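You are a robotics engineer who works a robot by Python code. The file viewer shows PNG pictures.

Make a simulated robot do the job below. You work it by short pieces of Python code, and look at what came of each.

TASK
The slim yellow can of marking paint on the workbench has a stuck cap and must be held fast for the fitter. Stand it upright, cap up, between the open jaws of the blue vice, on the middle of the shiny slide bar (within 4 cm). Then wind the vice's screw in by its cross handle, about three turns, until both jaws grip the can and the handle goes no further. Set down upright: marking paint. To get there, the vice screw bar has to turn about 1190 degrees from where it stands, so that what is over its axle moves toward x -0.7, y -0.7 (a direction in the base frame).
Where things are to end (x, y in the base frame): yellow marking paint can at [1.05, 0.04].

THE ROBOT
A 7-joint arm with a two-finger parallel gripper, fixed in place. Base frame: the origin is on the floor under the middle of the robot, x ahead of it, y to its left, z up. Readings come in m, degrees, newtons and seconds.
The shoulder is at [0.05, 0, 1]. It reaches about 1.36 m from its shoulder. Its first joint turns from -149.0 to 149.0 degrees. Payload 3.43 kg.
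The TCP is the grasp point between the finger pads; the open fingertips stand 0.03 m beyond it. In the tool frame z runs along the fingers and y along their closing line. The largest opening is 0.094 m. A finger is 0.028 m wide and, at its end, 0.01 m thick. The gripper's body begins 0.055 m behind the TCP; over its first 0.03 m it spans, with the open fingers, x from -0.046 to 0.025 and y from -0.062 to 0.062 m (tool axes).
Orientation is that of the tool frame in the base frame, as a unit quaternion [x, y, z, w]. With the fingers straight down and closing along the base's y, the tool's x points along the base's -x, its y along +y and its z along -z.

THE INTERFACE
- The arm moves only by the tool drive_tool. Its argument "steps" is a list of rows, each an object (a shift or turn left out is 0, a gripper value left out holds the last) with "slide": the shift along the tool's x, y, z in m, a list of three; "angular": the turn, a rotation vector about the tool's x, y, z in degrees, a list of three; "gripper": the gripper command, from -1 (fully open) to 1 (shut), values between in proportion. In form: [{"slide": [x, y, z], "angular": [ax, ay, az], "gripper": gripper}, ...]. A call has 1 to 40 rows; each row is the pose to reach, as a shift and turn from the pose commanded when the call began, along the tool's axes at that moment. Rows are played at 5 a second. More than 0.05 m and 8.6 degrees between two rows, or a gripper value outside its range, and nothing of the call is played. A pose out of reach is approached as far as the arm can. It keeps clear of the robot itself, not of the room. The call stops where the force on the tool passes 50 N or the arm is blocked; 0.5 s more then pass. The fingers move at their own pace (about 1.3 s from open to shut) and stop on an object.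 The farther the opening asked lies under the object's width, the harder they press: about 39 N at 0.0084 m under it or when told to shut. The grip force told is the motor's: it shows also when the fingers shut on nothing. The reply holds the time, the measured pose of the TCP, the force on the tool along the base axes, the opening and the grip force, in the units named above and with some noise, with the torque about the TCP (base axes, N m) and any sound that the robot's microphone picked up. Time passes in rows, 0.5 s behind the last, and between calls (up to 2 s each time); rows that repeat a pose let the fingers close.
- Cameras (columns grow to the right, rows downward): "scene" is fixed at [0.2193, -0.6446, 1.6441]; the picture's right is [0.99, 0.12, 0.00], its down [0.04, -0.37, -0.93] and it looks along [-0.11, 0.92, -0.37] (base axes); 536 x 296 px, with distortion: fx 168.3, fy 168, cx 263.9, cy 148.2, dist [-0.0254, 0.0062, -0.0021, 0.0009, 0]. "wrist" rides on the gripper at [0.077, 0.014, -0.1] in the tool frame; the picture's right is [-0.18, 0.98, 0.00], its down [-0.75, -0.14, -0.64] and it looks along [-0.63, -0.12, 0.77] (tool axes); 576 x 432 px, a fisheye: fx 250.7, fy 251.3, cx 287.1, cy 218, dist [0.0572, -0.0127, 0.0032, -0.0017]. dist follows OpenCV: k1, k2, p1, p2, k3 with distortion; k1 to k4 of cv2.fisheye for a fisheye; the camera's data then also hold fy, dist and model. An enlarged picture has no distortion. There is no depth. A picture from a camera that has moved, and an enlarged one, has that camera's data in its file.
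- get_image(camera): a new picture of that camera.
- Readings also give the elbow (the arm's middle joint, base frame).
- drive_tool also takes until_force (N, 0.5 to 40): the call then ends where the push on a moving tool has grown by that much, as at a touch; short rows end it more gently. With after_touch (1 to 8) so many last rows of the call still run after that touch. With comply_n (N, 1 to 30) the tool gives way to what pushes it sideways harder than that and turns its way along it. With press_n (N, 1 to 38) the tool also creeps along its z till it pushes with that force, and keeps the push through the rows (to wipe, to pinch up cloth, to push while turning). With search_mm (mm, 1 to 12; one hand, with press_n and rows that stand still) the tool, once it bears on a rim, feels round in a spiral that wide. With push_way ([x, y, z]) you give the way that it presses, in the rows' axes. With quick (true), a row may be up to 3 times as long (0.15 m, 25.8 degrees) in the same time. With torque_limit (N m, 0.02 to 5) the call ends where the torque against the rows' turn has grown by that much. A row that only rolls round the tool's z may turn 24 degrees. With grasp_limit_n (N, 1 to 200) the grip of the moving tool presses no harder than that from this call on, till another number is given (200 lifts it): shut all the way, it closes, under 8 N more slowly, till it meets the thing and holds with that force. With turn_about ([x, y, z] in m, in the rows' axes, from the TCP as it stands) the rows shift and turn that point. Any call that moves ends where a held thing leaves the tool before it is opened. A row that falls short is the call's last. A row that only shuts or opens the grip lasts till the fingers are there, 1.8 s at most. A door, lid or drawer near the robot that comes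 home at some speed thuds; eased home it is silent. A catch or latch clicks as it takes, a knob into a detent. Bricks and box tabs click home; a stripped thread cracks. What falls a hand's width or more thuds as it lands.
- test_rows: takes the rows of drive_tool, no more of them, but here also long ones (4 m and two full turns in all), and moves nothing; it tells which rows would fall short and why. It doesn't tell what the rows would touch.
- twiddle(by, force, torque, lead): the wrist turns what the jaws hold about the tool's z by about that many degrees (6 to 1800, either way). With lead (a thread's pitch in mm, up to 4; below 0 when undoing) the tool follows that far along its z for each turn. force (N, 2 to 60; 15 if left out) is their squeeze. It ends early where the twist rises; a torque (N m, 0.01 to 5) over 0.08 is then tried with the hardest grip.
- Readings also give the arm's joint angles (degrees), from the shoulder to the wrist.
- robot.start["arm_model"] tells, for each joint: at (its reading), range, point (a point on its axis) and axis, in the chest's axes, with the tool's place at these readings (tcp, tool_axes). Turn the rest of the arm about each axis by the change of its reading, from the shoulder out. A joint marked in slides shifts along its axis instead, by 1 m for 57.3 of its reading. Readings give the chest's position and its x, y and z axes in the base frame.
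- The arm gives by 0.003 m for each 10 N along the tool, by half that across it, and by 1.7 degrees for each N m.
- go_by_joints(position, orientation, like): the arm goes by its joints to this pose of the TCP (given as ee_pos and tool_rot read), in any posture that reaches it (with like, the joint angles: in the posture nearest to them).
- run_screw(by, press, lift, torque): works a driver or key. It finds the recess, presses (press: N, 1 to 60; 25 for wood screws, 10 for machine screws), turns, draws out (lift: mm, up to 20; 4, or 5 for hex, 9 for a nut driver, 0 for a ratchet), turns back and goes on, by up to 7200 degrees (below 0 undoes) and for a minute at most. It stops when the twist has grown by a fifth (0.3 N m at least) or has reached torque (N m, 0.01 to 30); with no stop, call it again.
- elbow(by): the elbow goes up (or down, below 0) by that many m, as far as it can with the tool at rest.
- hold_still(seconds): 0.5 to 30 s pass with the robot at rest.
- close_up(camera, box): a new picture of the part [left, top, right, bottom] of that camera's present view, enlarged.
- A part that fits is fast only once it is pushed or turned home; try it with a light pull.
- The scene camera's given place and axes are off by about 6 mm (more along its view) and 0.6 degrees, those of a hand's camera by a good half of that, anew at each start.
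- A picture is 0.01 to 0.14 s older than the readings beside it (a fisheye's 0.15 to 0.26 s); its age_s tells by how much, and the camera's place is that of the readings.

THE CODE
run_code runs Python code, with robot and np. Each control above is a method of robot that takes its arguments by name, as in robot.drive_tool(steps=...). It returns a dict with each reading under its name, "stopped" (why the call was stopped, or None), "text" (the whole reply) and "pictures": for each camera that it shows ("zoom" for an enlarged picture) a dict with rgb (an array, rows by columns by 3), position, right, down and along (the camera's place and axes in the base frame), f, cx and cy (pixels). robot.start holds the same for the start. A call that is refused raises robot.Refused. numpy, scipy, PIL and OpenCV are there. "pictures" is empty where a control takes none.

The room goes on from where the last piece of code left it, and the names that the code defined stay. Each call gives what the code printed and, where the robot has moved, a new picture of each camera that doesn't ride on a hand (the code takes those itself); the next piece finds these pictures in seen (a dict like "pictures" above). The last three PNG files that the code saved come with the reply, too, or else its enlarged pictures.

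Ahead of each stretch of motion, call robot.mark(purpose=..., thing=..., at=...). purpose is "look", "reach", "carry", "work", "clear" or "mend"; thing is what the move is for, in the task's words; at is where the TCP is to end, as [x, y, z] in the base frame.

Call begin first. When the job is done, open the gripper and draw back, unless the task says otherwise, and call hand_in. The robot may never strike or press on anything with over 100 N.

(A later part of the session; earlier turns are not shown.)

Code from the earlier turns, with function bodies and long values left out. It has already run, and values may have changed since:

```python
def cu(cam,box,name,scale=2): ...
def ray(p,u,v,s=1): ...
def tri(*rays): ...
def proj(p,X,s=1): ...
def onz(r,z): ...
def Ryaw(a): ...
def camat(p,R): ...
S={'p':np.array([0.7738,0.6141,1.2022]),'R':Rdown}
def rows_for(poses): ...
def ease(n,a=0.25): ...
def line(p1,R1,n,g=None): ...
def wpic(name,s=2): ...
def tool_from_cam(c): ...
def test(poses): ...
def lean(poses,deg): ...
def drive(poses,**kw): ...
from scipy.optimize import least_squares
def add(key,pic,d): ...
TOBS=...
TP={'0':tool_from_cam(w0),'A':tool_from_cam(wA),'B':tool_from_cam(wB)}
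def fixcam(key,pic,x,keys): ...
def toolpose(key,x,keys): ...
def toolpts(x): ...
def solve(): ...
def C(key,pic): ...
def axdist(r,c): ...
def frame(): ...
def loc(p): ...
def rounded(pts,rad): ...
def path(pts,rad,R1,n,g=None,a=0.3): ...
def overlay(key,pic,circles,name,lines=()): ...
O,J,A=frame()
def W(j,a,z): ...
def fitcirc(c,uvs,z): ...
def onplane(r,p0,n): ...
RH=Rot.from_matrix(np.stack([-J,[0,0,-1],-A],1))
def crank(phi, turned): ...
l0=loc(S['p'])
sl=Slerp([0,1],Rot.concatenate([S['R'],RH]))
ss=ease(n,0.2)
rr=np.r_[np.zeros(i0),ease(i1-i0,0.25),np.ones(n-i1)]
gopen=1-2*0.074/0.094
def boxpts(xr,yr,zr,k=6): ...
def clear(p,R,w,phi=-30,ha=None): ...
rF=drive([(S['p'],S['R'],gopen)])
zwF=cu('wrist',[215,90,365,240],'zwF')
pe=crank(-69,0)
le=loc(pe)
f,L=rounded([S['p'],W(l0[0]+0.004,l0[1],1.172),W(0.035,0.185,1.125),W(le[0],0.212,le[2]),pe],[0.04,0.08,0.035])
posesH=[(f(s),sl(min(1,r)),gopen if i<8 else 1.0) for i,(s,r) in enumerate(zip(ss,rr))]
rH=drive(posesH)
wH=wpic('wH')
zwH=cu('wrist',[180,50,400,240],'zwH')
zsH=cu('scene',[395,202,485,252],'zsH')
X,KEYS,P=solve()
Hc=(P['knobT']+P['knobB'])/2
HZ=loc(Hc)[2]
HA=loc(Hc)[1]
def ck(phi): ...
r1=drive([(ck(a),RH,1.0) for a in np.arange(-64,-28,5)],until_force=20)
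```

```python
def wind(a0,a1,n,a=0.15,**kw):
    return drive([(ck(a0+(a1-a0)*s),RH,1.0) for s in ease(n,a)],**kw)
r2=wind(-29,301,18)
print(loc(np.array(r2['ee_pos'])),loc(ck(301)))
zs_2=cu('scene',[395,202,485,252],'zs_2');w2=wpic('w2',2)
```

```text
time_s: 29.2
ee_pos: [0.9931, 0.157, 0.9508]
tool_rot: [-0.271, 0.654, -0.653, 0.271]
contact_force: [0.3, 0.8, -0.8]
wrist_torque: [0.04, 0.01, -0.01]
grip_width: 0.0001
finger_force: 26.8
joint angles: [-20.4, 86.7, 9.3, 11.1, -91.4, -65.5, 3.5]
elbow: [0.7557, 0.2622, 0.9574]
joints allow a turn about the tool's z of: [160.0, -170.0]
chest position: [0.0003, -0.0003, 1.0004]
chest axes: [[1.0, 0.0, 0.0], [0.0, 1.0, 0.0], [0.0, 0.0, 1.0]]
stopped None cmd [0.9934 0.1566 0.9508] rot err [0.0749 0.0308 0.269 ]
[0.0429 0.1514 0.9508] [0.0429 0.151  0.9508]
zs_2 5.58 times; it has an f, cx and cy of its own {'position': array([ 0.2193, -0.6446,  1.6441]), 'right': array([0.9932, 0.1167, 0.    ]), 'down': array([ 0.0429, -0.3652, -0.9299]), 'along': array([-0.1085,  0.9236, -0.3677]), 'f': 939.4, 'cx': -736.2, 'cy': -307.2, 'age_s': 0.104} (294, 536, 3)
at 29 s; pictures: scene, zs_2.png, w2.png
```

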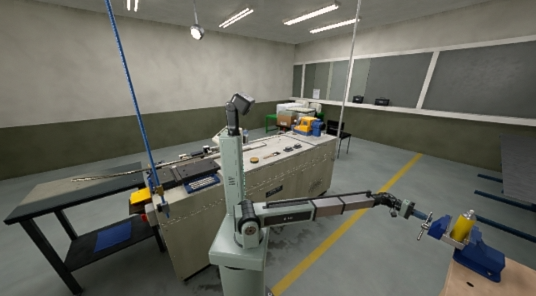

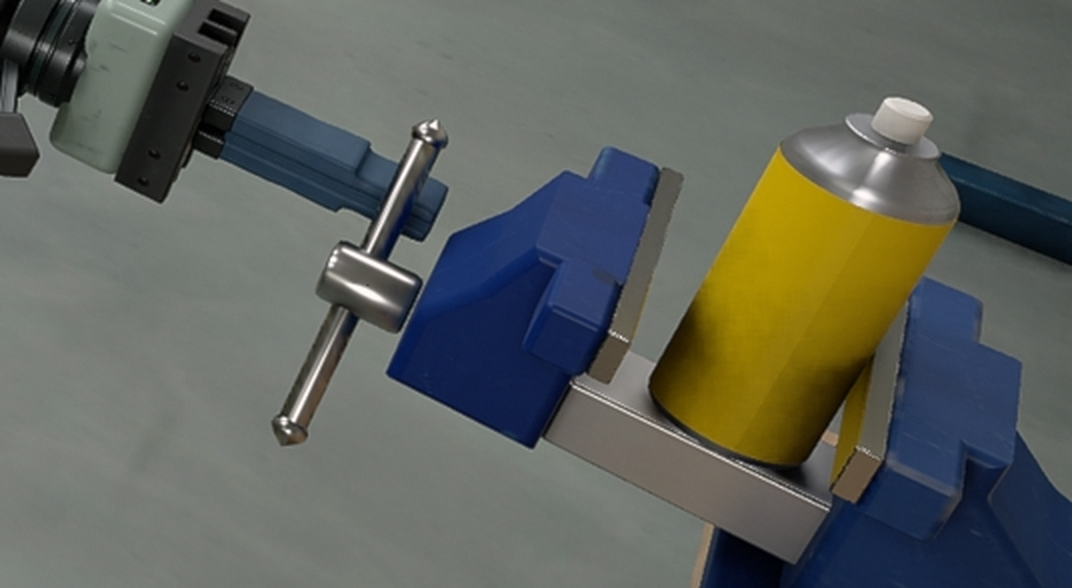

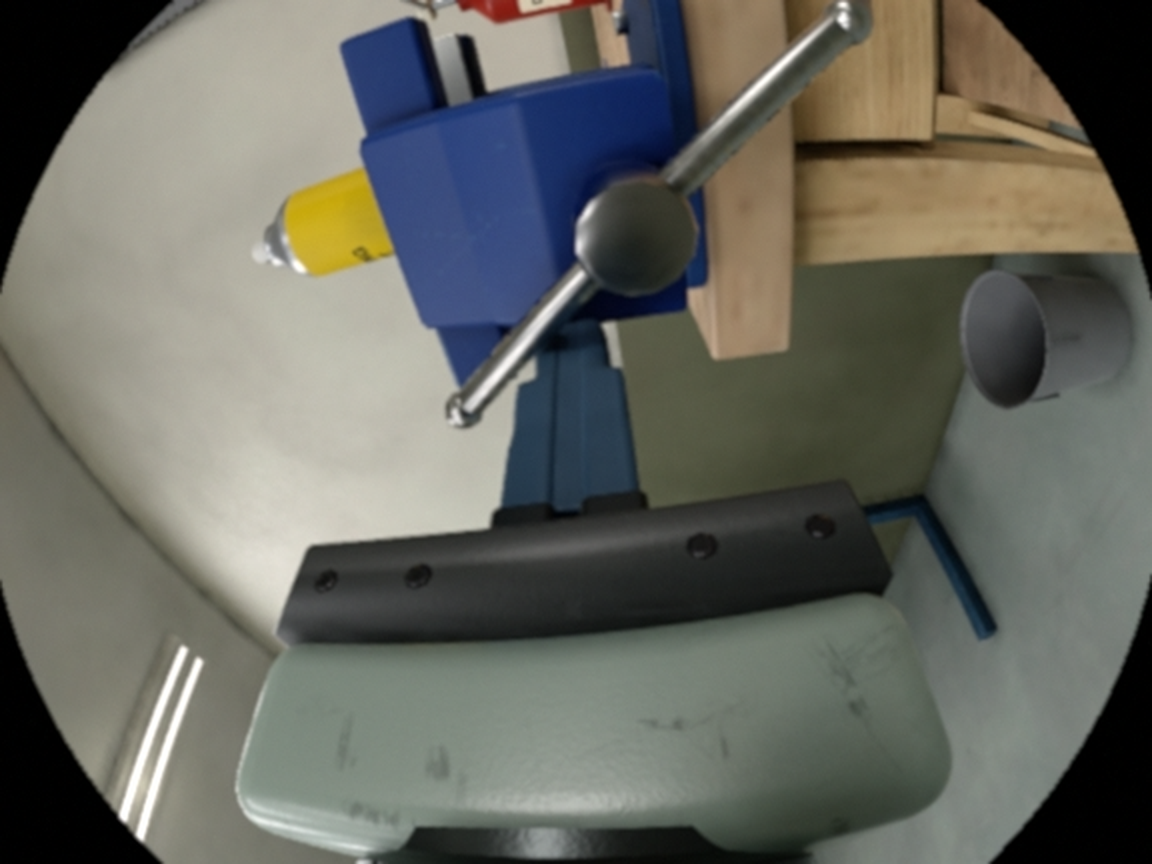

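```python
a0=loc(onz(ray(C('S',zsH),610,330,2),1.003));a1=loc(onz(ray(C('S',zs_2),630,340,2),1.003))
b0=loc(onz(ray(C('S',zsH),370,364,2),0.910));b1=loc(onz(ray(C('S',zs_2),387,372,2),0.910))
print(a0,a1,b0,b1)
TP['2']=tool_from_cam(w2)
def barangle(key,pic,uv,ha,s=2):
    q=loc(onplane(ray(C(key,pic),*uv,s),W(0,ha,0),A));return np.degrees(np.arctan2(-q[0],q[2]-HZ)),np.hypot(q[0],q[2]-HZ)
print(barangle('2',w2,(463,410),HA-0.0059),barangle('2',w2,(849,20),HA-0.0059))
adv=((a0-a1)[1]+(b0-b1)[1])/2;print('advance',adv)
assert abs(adv-0.0059)<0.0007
r3=wind(301,1088,38,0.1)
print(loc(np.array(r3['ee_pos'])),loc(ck(1088)))
zs_3=cu('scene',[395,202,485,252],'zs_3');w3=wpic('w3',2);TP['3']=tool_from_cam(w3)
```

```text
[-0.0679  0.0658  1.003 ] [-0.0684  0.0601  1.003 ] [-0.0323  0.1188  0.91  ] [-0.0318  0.1132  0.91  ]
(np.float64(-35.736058992715584), np.float64(0.07912265432153519)) (np.float64(138.4137086424305), np.float64(0.07067971772047055))
advance 0.005635808062556608
time_s: 37.1
ee_pos: [0.9672, 0.1126, 0.9771]
tool_rot: [0.271, -0.652, 0.654, -0.271]
contact_force: [1.1, 1.2, 0.3]
wrist_torque: [0.04, -0.01, 0.03]
grip_width: 0.0001
finger_force: 26.3
joint angles: [-18.2, 88.3, 8.3, 9.8, -90.9, -63.1, 1.9]
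elbow: [0.7318, 0.2211, 0.9797]
joints allow a turn about the tool's z of: [170.0, -170.0]
chest position: [0.0003, -0.0002, 1.0004]
chest axes: [[1.0, 0.0, 0.0], [0.0, 1.0, -0.0001], [0.0, 0.0001, 1.0]]
stopped None cmd [0.9673 0.1122 0.9745] rot err [-0.1499 -0.0617  0.3001]
[-0.0067  0.1382  0.9771] [-0.007   0.1379  0.9745]
zs_3 5.58 times; it has an f, cx and cy of its own {'position': array([ 0.2193, -0.6446,  1.6441]), 'right': array([0.9932, 0.1167, 0.    ]), 'down': array([ 0.0429, -0.3652, -0.9299]), 'along': array([-0.1085,  0.9236, -0.3677]), 'f': 939.4, 'cx': -736.2, 'cy': -307.2, 'age_s': 0.1} (294, 536, 3)
at 37 s; pictures: scene, zs_3.png, w3.png
```

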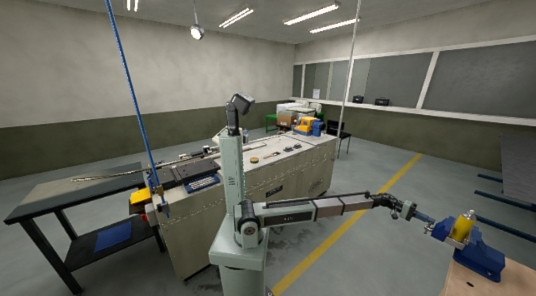

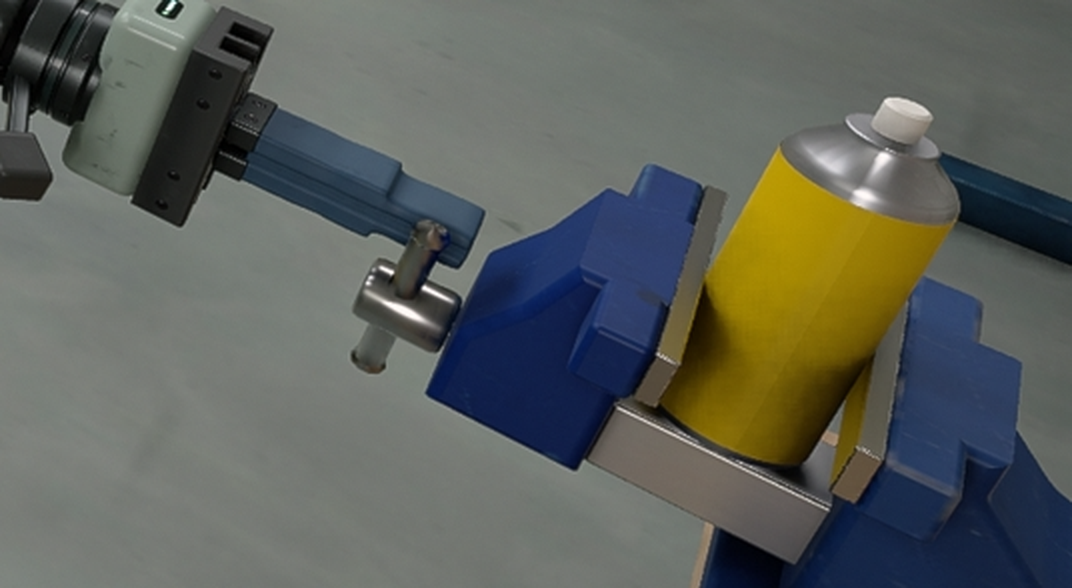

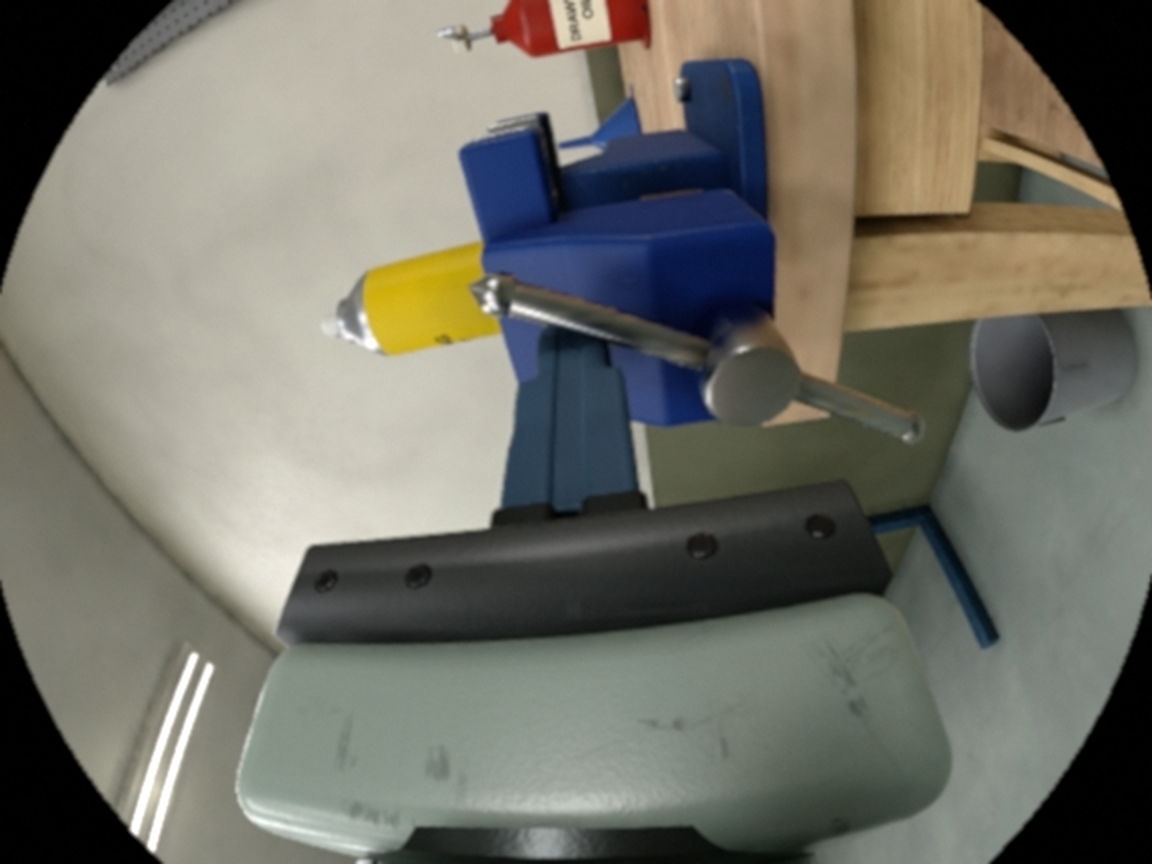

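```python
print(barangle('3',w3,(495,294),HA-0.019),barangle('3',w3,(910,427),HA-0.019))
r4=drive([(ck(a),RH,1.0) for a in np.arange(1092,1213,4)],until_force=20)
q=loc(np.array(r4['ee_pos']));print(q,np.degrees(np.arctan2(-q[0],q[2]-HZ)))
zs_4=cu('scene',[395,202,485,252],'zs_4');w4=wpic('w4',2);TP['4']=tool_from_cam(w4)
```

```text
(np.float64(30.0621901073772), np.float64(0.0782449256950554)) (np.float64(-153.4014359423237), np.float64(0.07211989872616405))
time_s: 41.9
ee_pos: [0.9403, 0.0824, 0.936]
tool_rot: [0.267, -0.646, 0.658, -0.278]
contact_force: [1.9, 1.7, 5.1]
wrist_torque: [0.0, -0.13, 0.04]
grip_width: 0.0001
finger_force: 26.2
joint angles: [-16.6, 85.0, 7.3, 8.9, -94.1, -61.5, 6.8]
elbow: [0.701, 0.1941, 0.9416]
joints allow a turn about the tool's z of: [160.0, -170.0]
chest position: [0.0002, -0.0003, 1.0004]
chest axes: [[1.0, 0.0, 0.0001], [0.0, 1.0, 0.0], [-0.0001, 0.0, 1.0]]
stopped in row 22: the force on the tool changed by as much as was asked; the commanded pose now lies on the row's line, as far along as the tool got
stopped stopped in row 22: the force on the tool changed by as much as was asked; the commanded pose now lies on the row's line, as far along as the tool got cmd [0.9473 0.0895 0.8915] rot err [-0.5599 -1.1952  0.5869]
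[-0.0471  0.1357  0.936 ] 76.86439924350083
zs_4 5.58 times; it has an f, cx and cy of its own {'position': array([ 0.2193, -0.6446,  1.6441]), 'right': array([0.9932, 0.1167, 0.    ]), 'down': array([ 0.0429, -0.3652, -0.9299]), 'along': array([-0.1085,  0.9236, -0.3677]), 'f': 939.4, 'cx': -736.2, 'cy': -307.2, 'age_s': 0.095} (294, 536, 3)
at 42 s; pictures: scene, zs_4.png, w4.png
```

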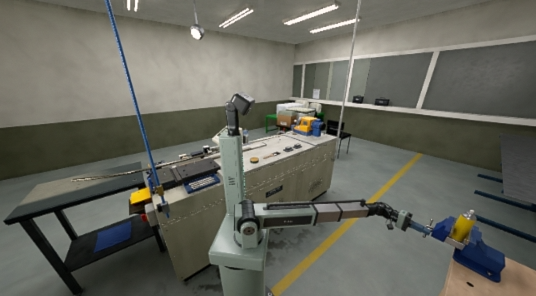

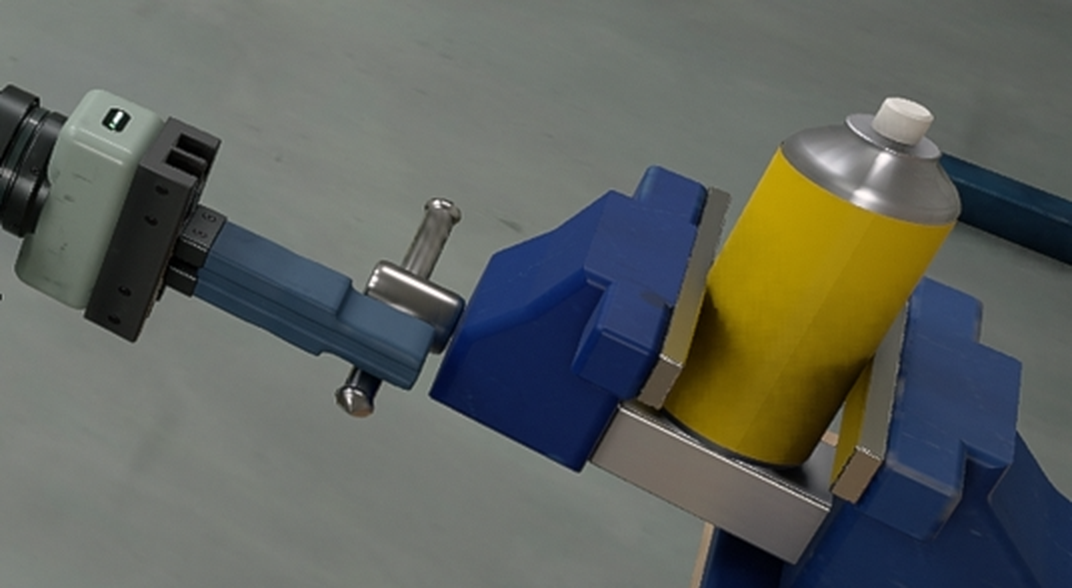

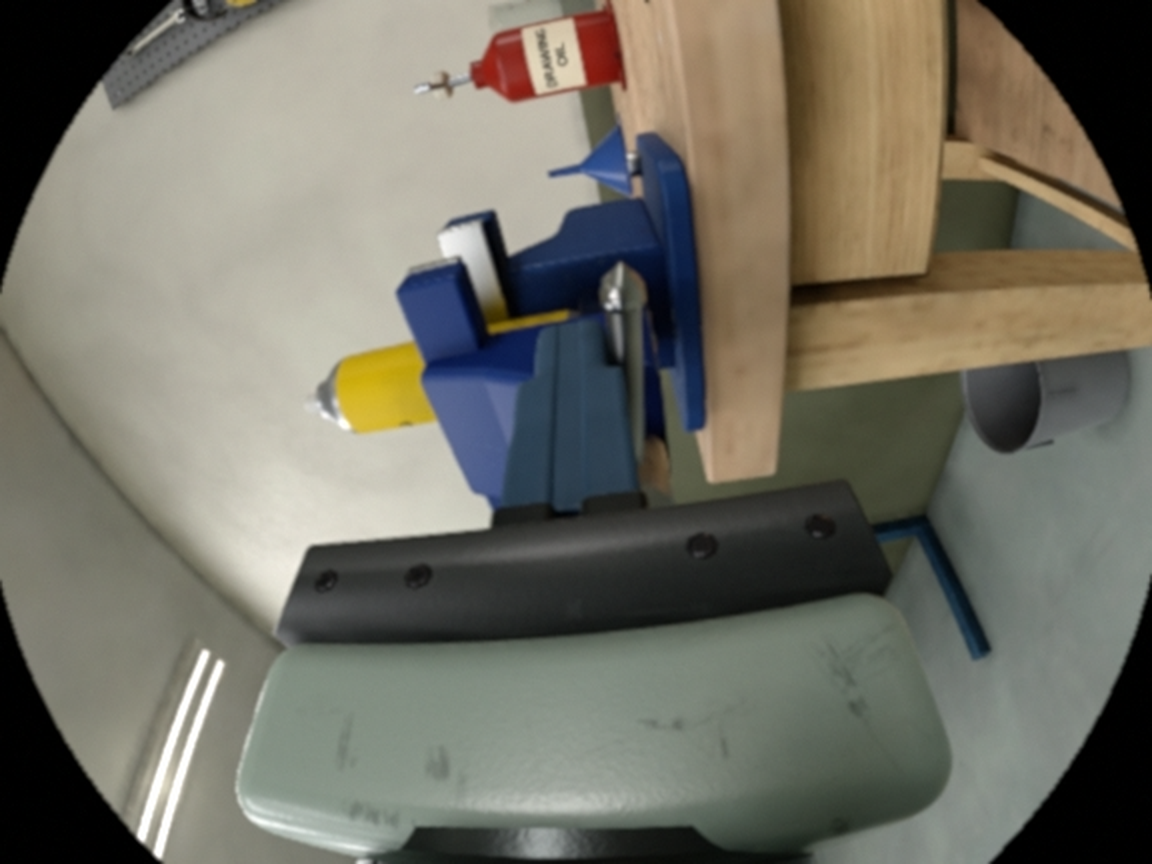

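```python
zs_5=cu('scene',[425,208,515,258],'zs_5')
ha=HA-0.02
def bar2(c,uv1,uv2):
    def res(m):
        f=np.radians(m[0]);u=np.array([-np.sin(f),np.cos(f)])*0.0751
        return (proj(c,np.array([W(0.0005+u[0],m[1],m[2]+u[1]),W(0.0005-u[0],m[1],m[2]-u[1])]),2)-[uv1,uv2]).ravel()
    s=least_squares(res,[90,ha,HZ],x_scale=[1,.001,.001]);return s.x,s.fun
print(bar2(C('S',zs_4),(355,399),(441,214)),barangle('4',w4,(623,290),ha))
print('jaw',loc(onz(ray(C('S',zs_4),682,363,2),1.003)),'start',a0,'fixed',loc(onz(ray(C('S',zs_4),858,449,2),1.003)))
pc=W(0.001,0.0233,0)
overlay('S',zs_5,[(pc[0],pc[1],0.9415,0.0225),(pc[0],pc[1],1.0715,0.0225),(pc[0],pc[1],1.1068,0.006)],'zs_5')
print(tri(ray(C('S',zs_4),906,108,2),ray(C('4',w4),308,403,2)),tri(ray(C('S',zs_3),906,108,2),ray(C('3',w3),324,326,2)),pc)
```

```text
zs_5 5.63 times; it has an f, cx and cy of its own {'position': array([ 0.2193, -0.6446,  1.6441]), 'right': array([0.9932, 0.1167, 0.    ]), 'down': array([ 0.0429, -0.3652, -0.9299]), 'along': array([-0.1085,  0.9236, -0.3677]), 'f': 947.0, 'cx': -917.0, 'cy': -346.6, 'age_s': 0.095} (294, 536, 3)
(array([94.5549,  0.1185,  0.9252]), array([ 0.7382,  0.3685, -0.8129, -0.4041])) (np.float64(94.68190293322982), np.float64(0.07577089324036855))
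jaw [-0.0676  0.046   1.003 ] start [-0.0679  0.0658  1.003 ] fixed [-0.0702  0.0005  1.003 ]
(array([1.051 , 0.0353, 1.1087]), [0.0002, 0.0002]) (array([1.0491, 0.034 , 1.1099]), [0.0, 0.0]) [1.0536 0.0365 0.    ]
at 42 s; pictures: zs_5.png
```

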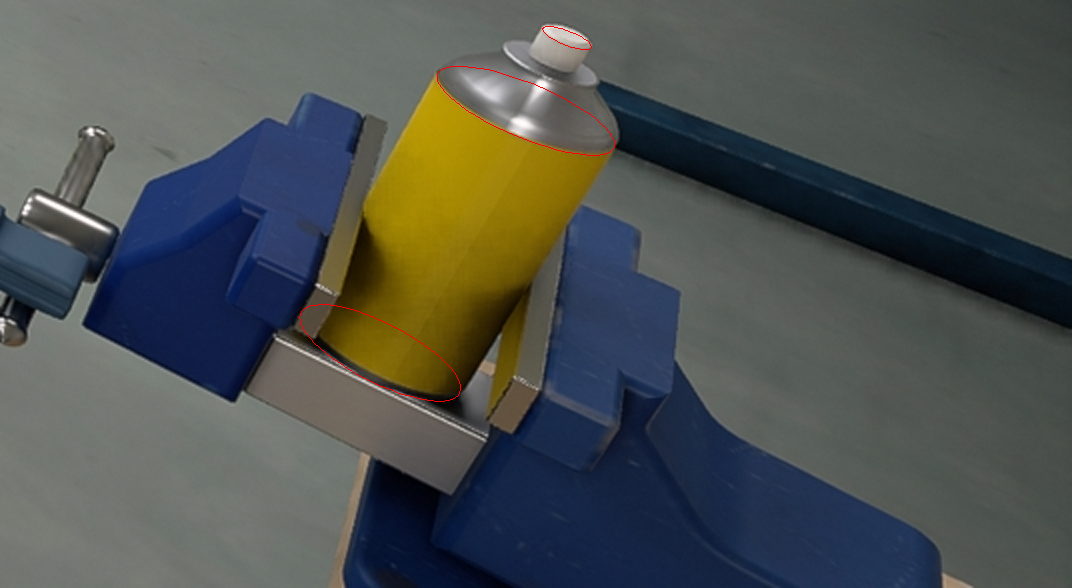

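```python
p0=S['p'].copy();pend=p0+A*0.12+np.array([0,0,0.05])
poses=path([p0+A*0.008+np.array([0,0,0.008]),pend],0.005,RH,9,1.0,a=0.35)
poses=[(p,R,1.0 if i<3 else -1.0) for i,(p,R,g) in enumerate(poses)]
robot.mark(purpose='clear',thing="vice's cross handle",at=[float(v) for v in pend])
r5=drive(poses)
zs_6=cu('scene',[395,202,485,252],'zs_6');w6=wpic('w6',2);TP['6']=tool_from_cam(w6)
```

```text
time_s: 44.1
ee_pos: [0.8541, 0.1676, 0.9834]
tool_rot: [-0.273, 0.655, -0.652, 0.267]
contact_force: [0.7, 0.5, 0.4]
wrist_torque: [0.0, 0.03, 0.02]
grip_width: 0.0938
finger_force: 0.1
joint angles: [-25.0, 88.8, 5.9, 7.4, -90.1, -70.2, 0.8]
elbow: [0.6289, 0.2674, 0.9884]
joints allow a turn about the tool's z of: [170.0, -170.0]
chest position: [0.0003, -0.0003, 1.0004]
chest axes: [[1.0, 0.0, 0.0], [0.0, 1.0, 0.0], [0.0, 0.0, 1.0]]
stopped None cmd [0.8558 0.1676 0.986 ] rot err [0.0396 0.5421 0.1193]
zs_6 5.58 times; it has an f, cx and cy of its own {'position': array([ 0.2193, -0.6446,  1.6441]), 'right': array([0.9932, 0.1167, 0.    ]), 'down': array([ 0.0429, -0.3652, -0.9299]), 'along': array([-0.1085,  0.9236, -0.3677]), 'f': 939.4, 'cx': -736.2, 'cy': -307.2, 'age_s': 0.093} (294, 536, 3)
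at 44 s; pictures: scene, zs_6.png, w6.png
```

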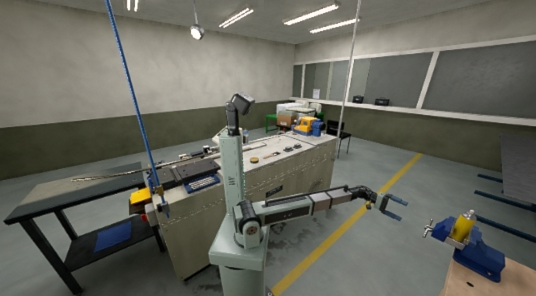

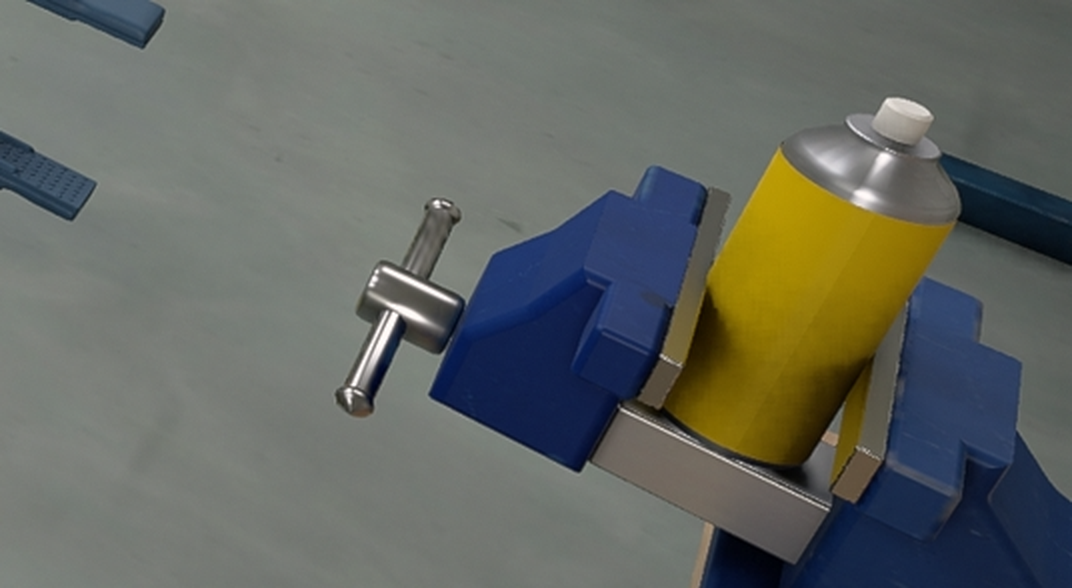

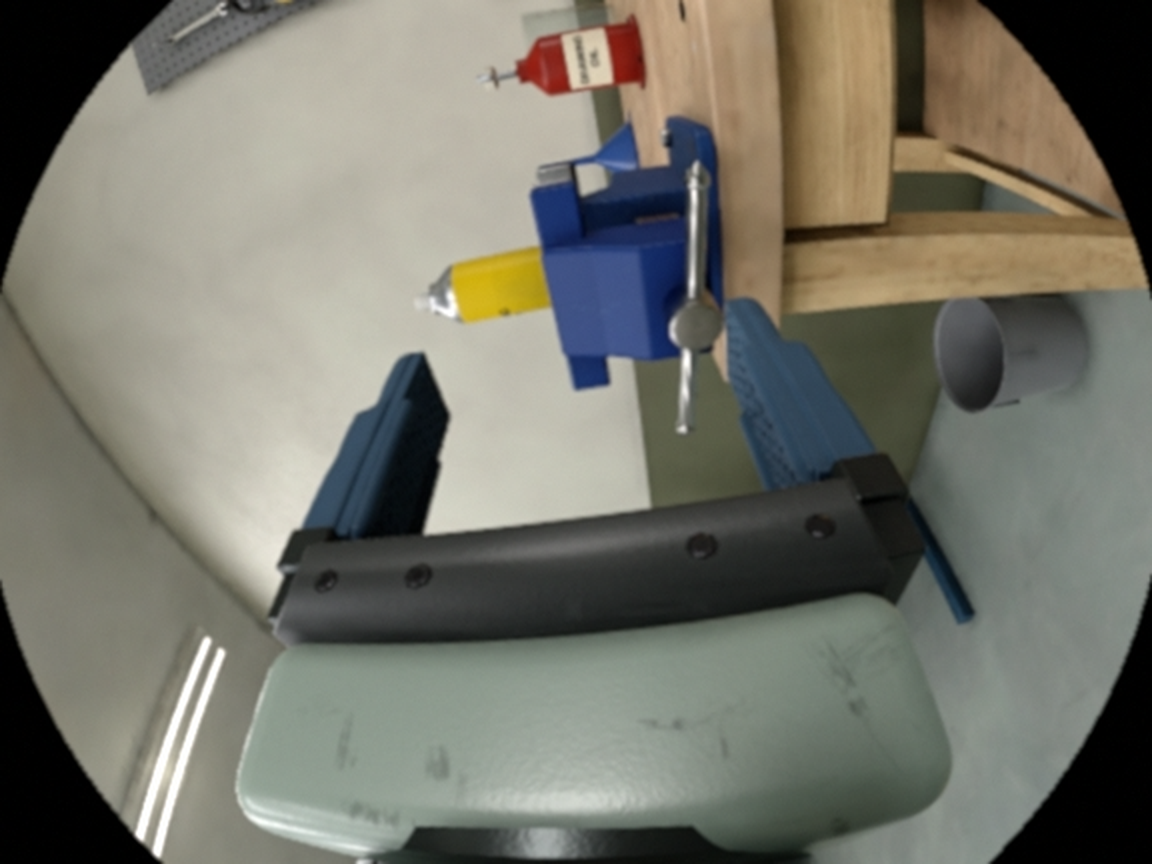

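Request:
hand_in()

```text
Handed in.
```

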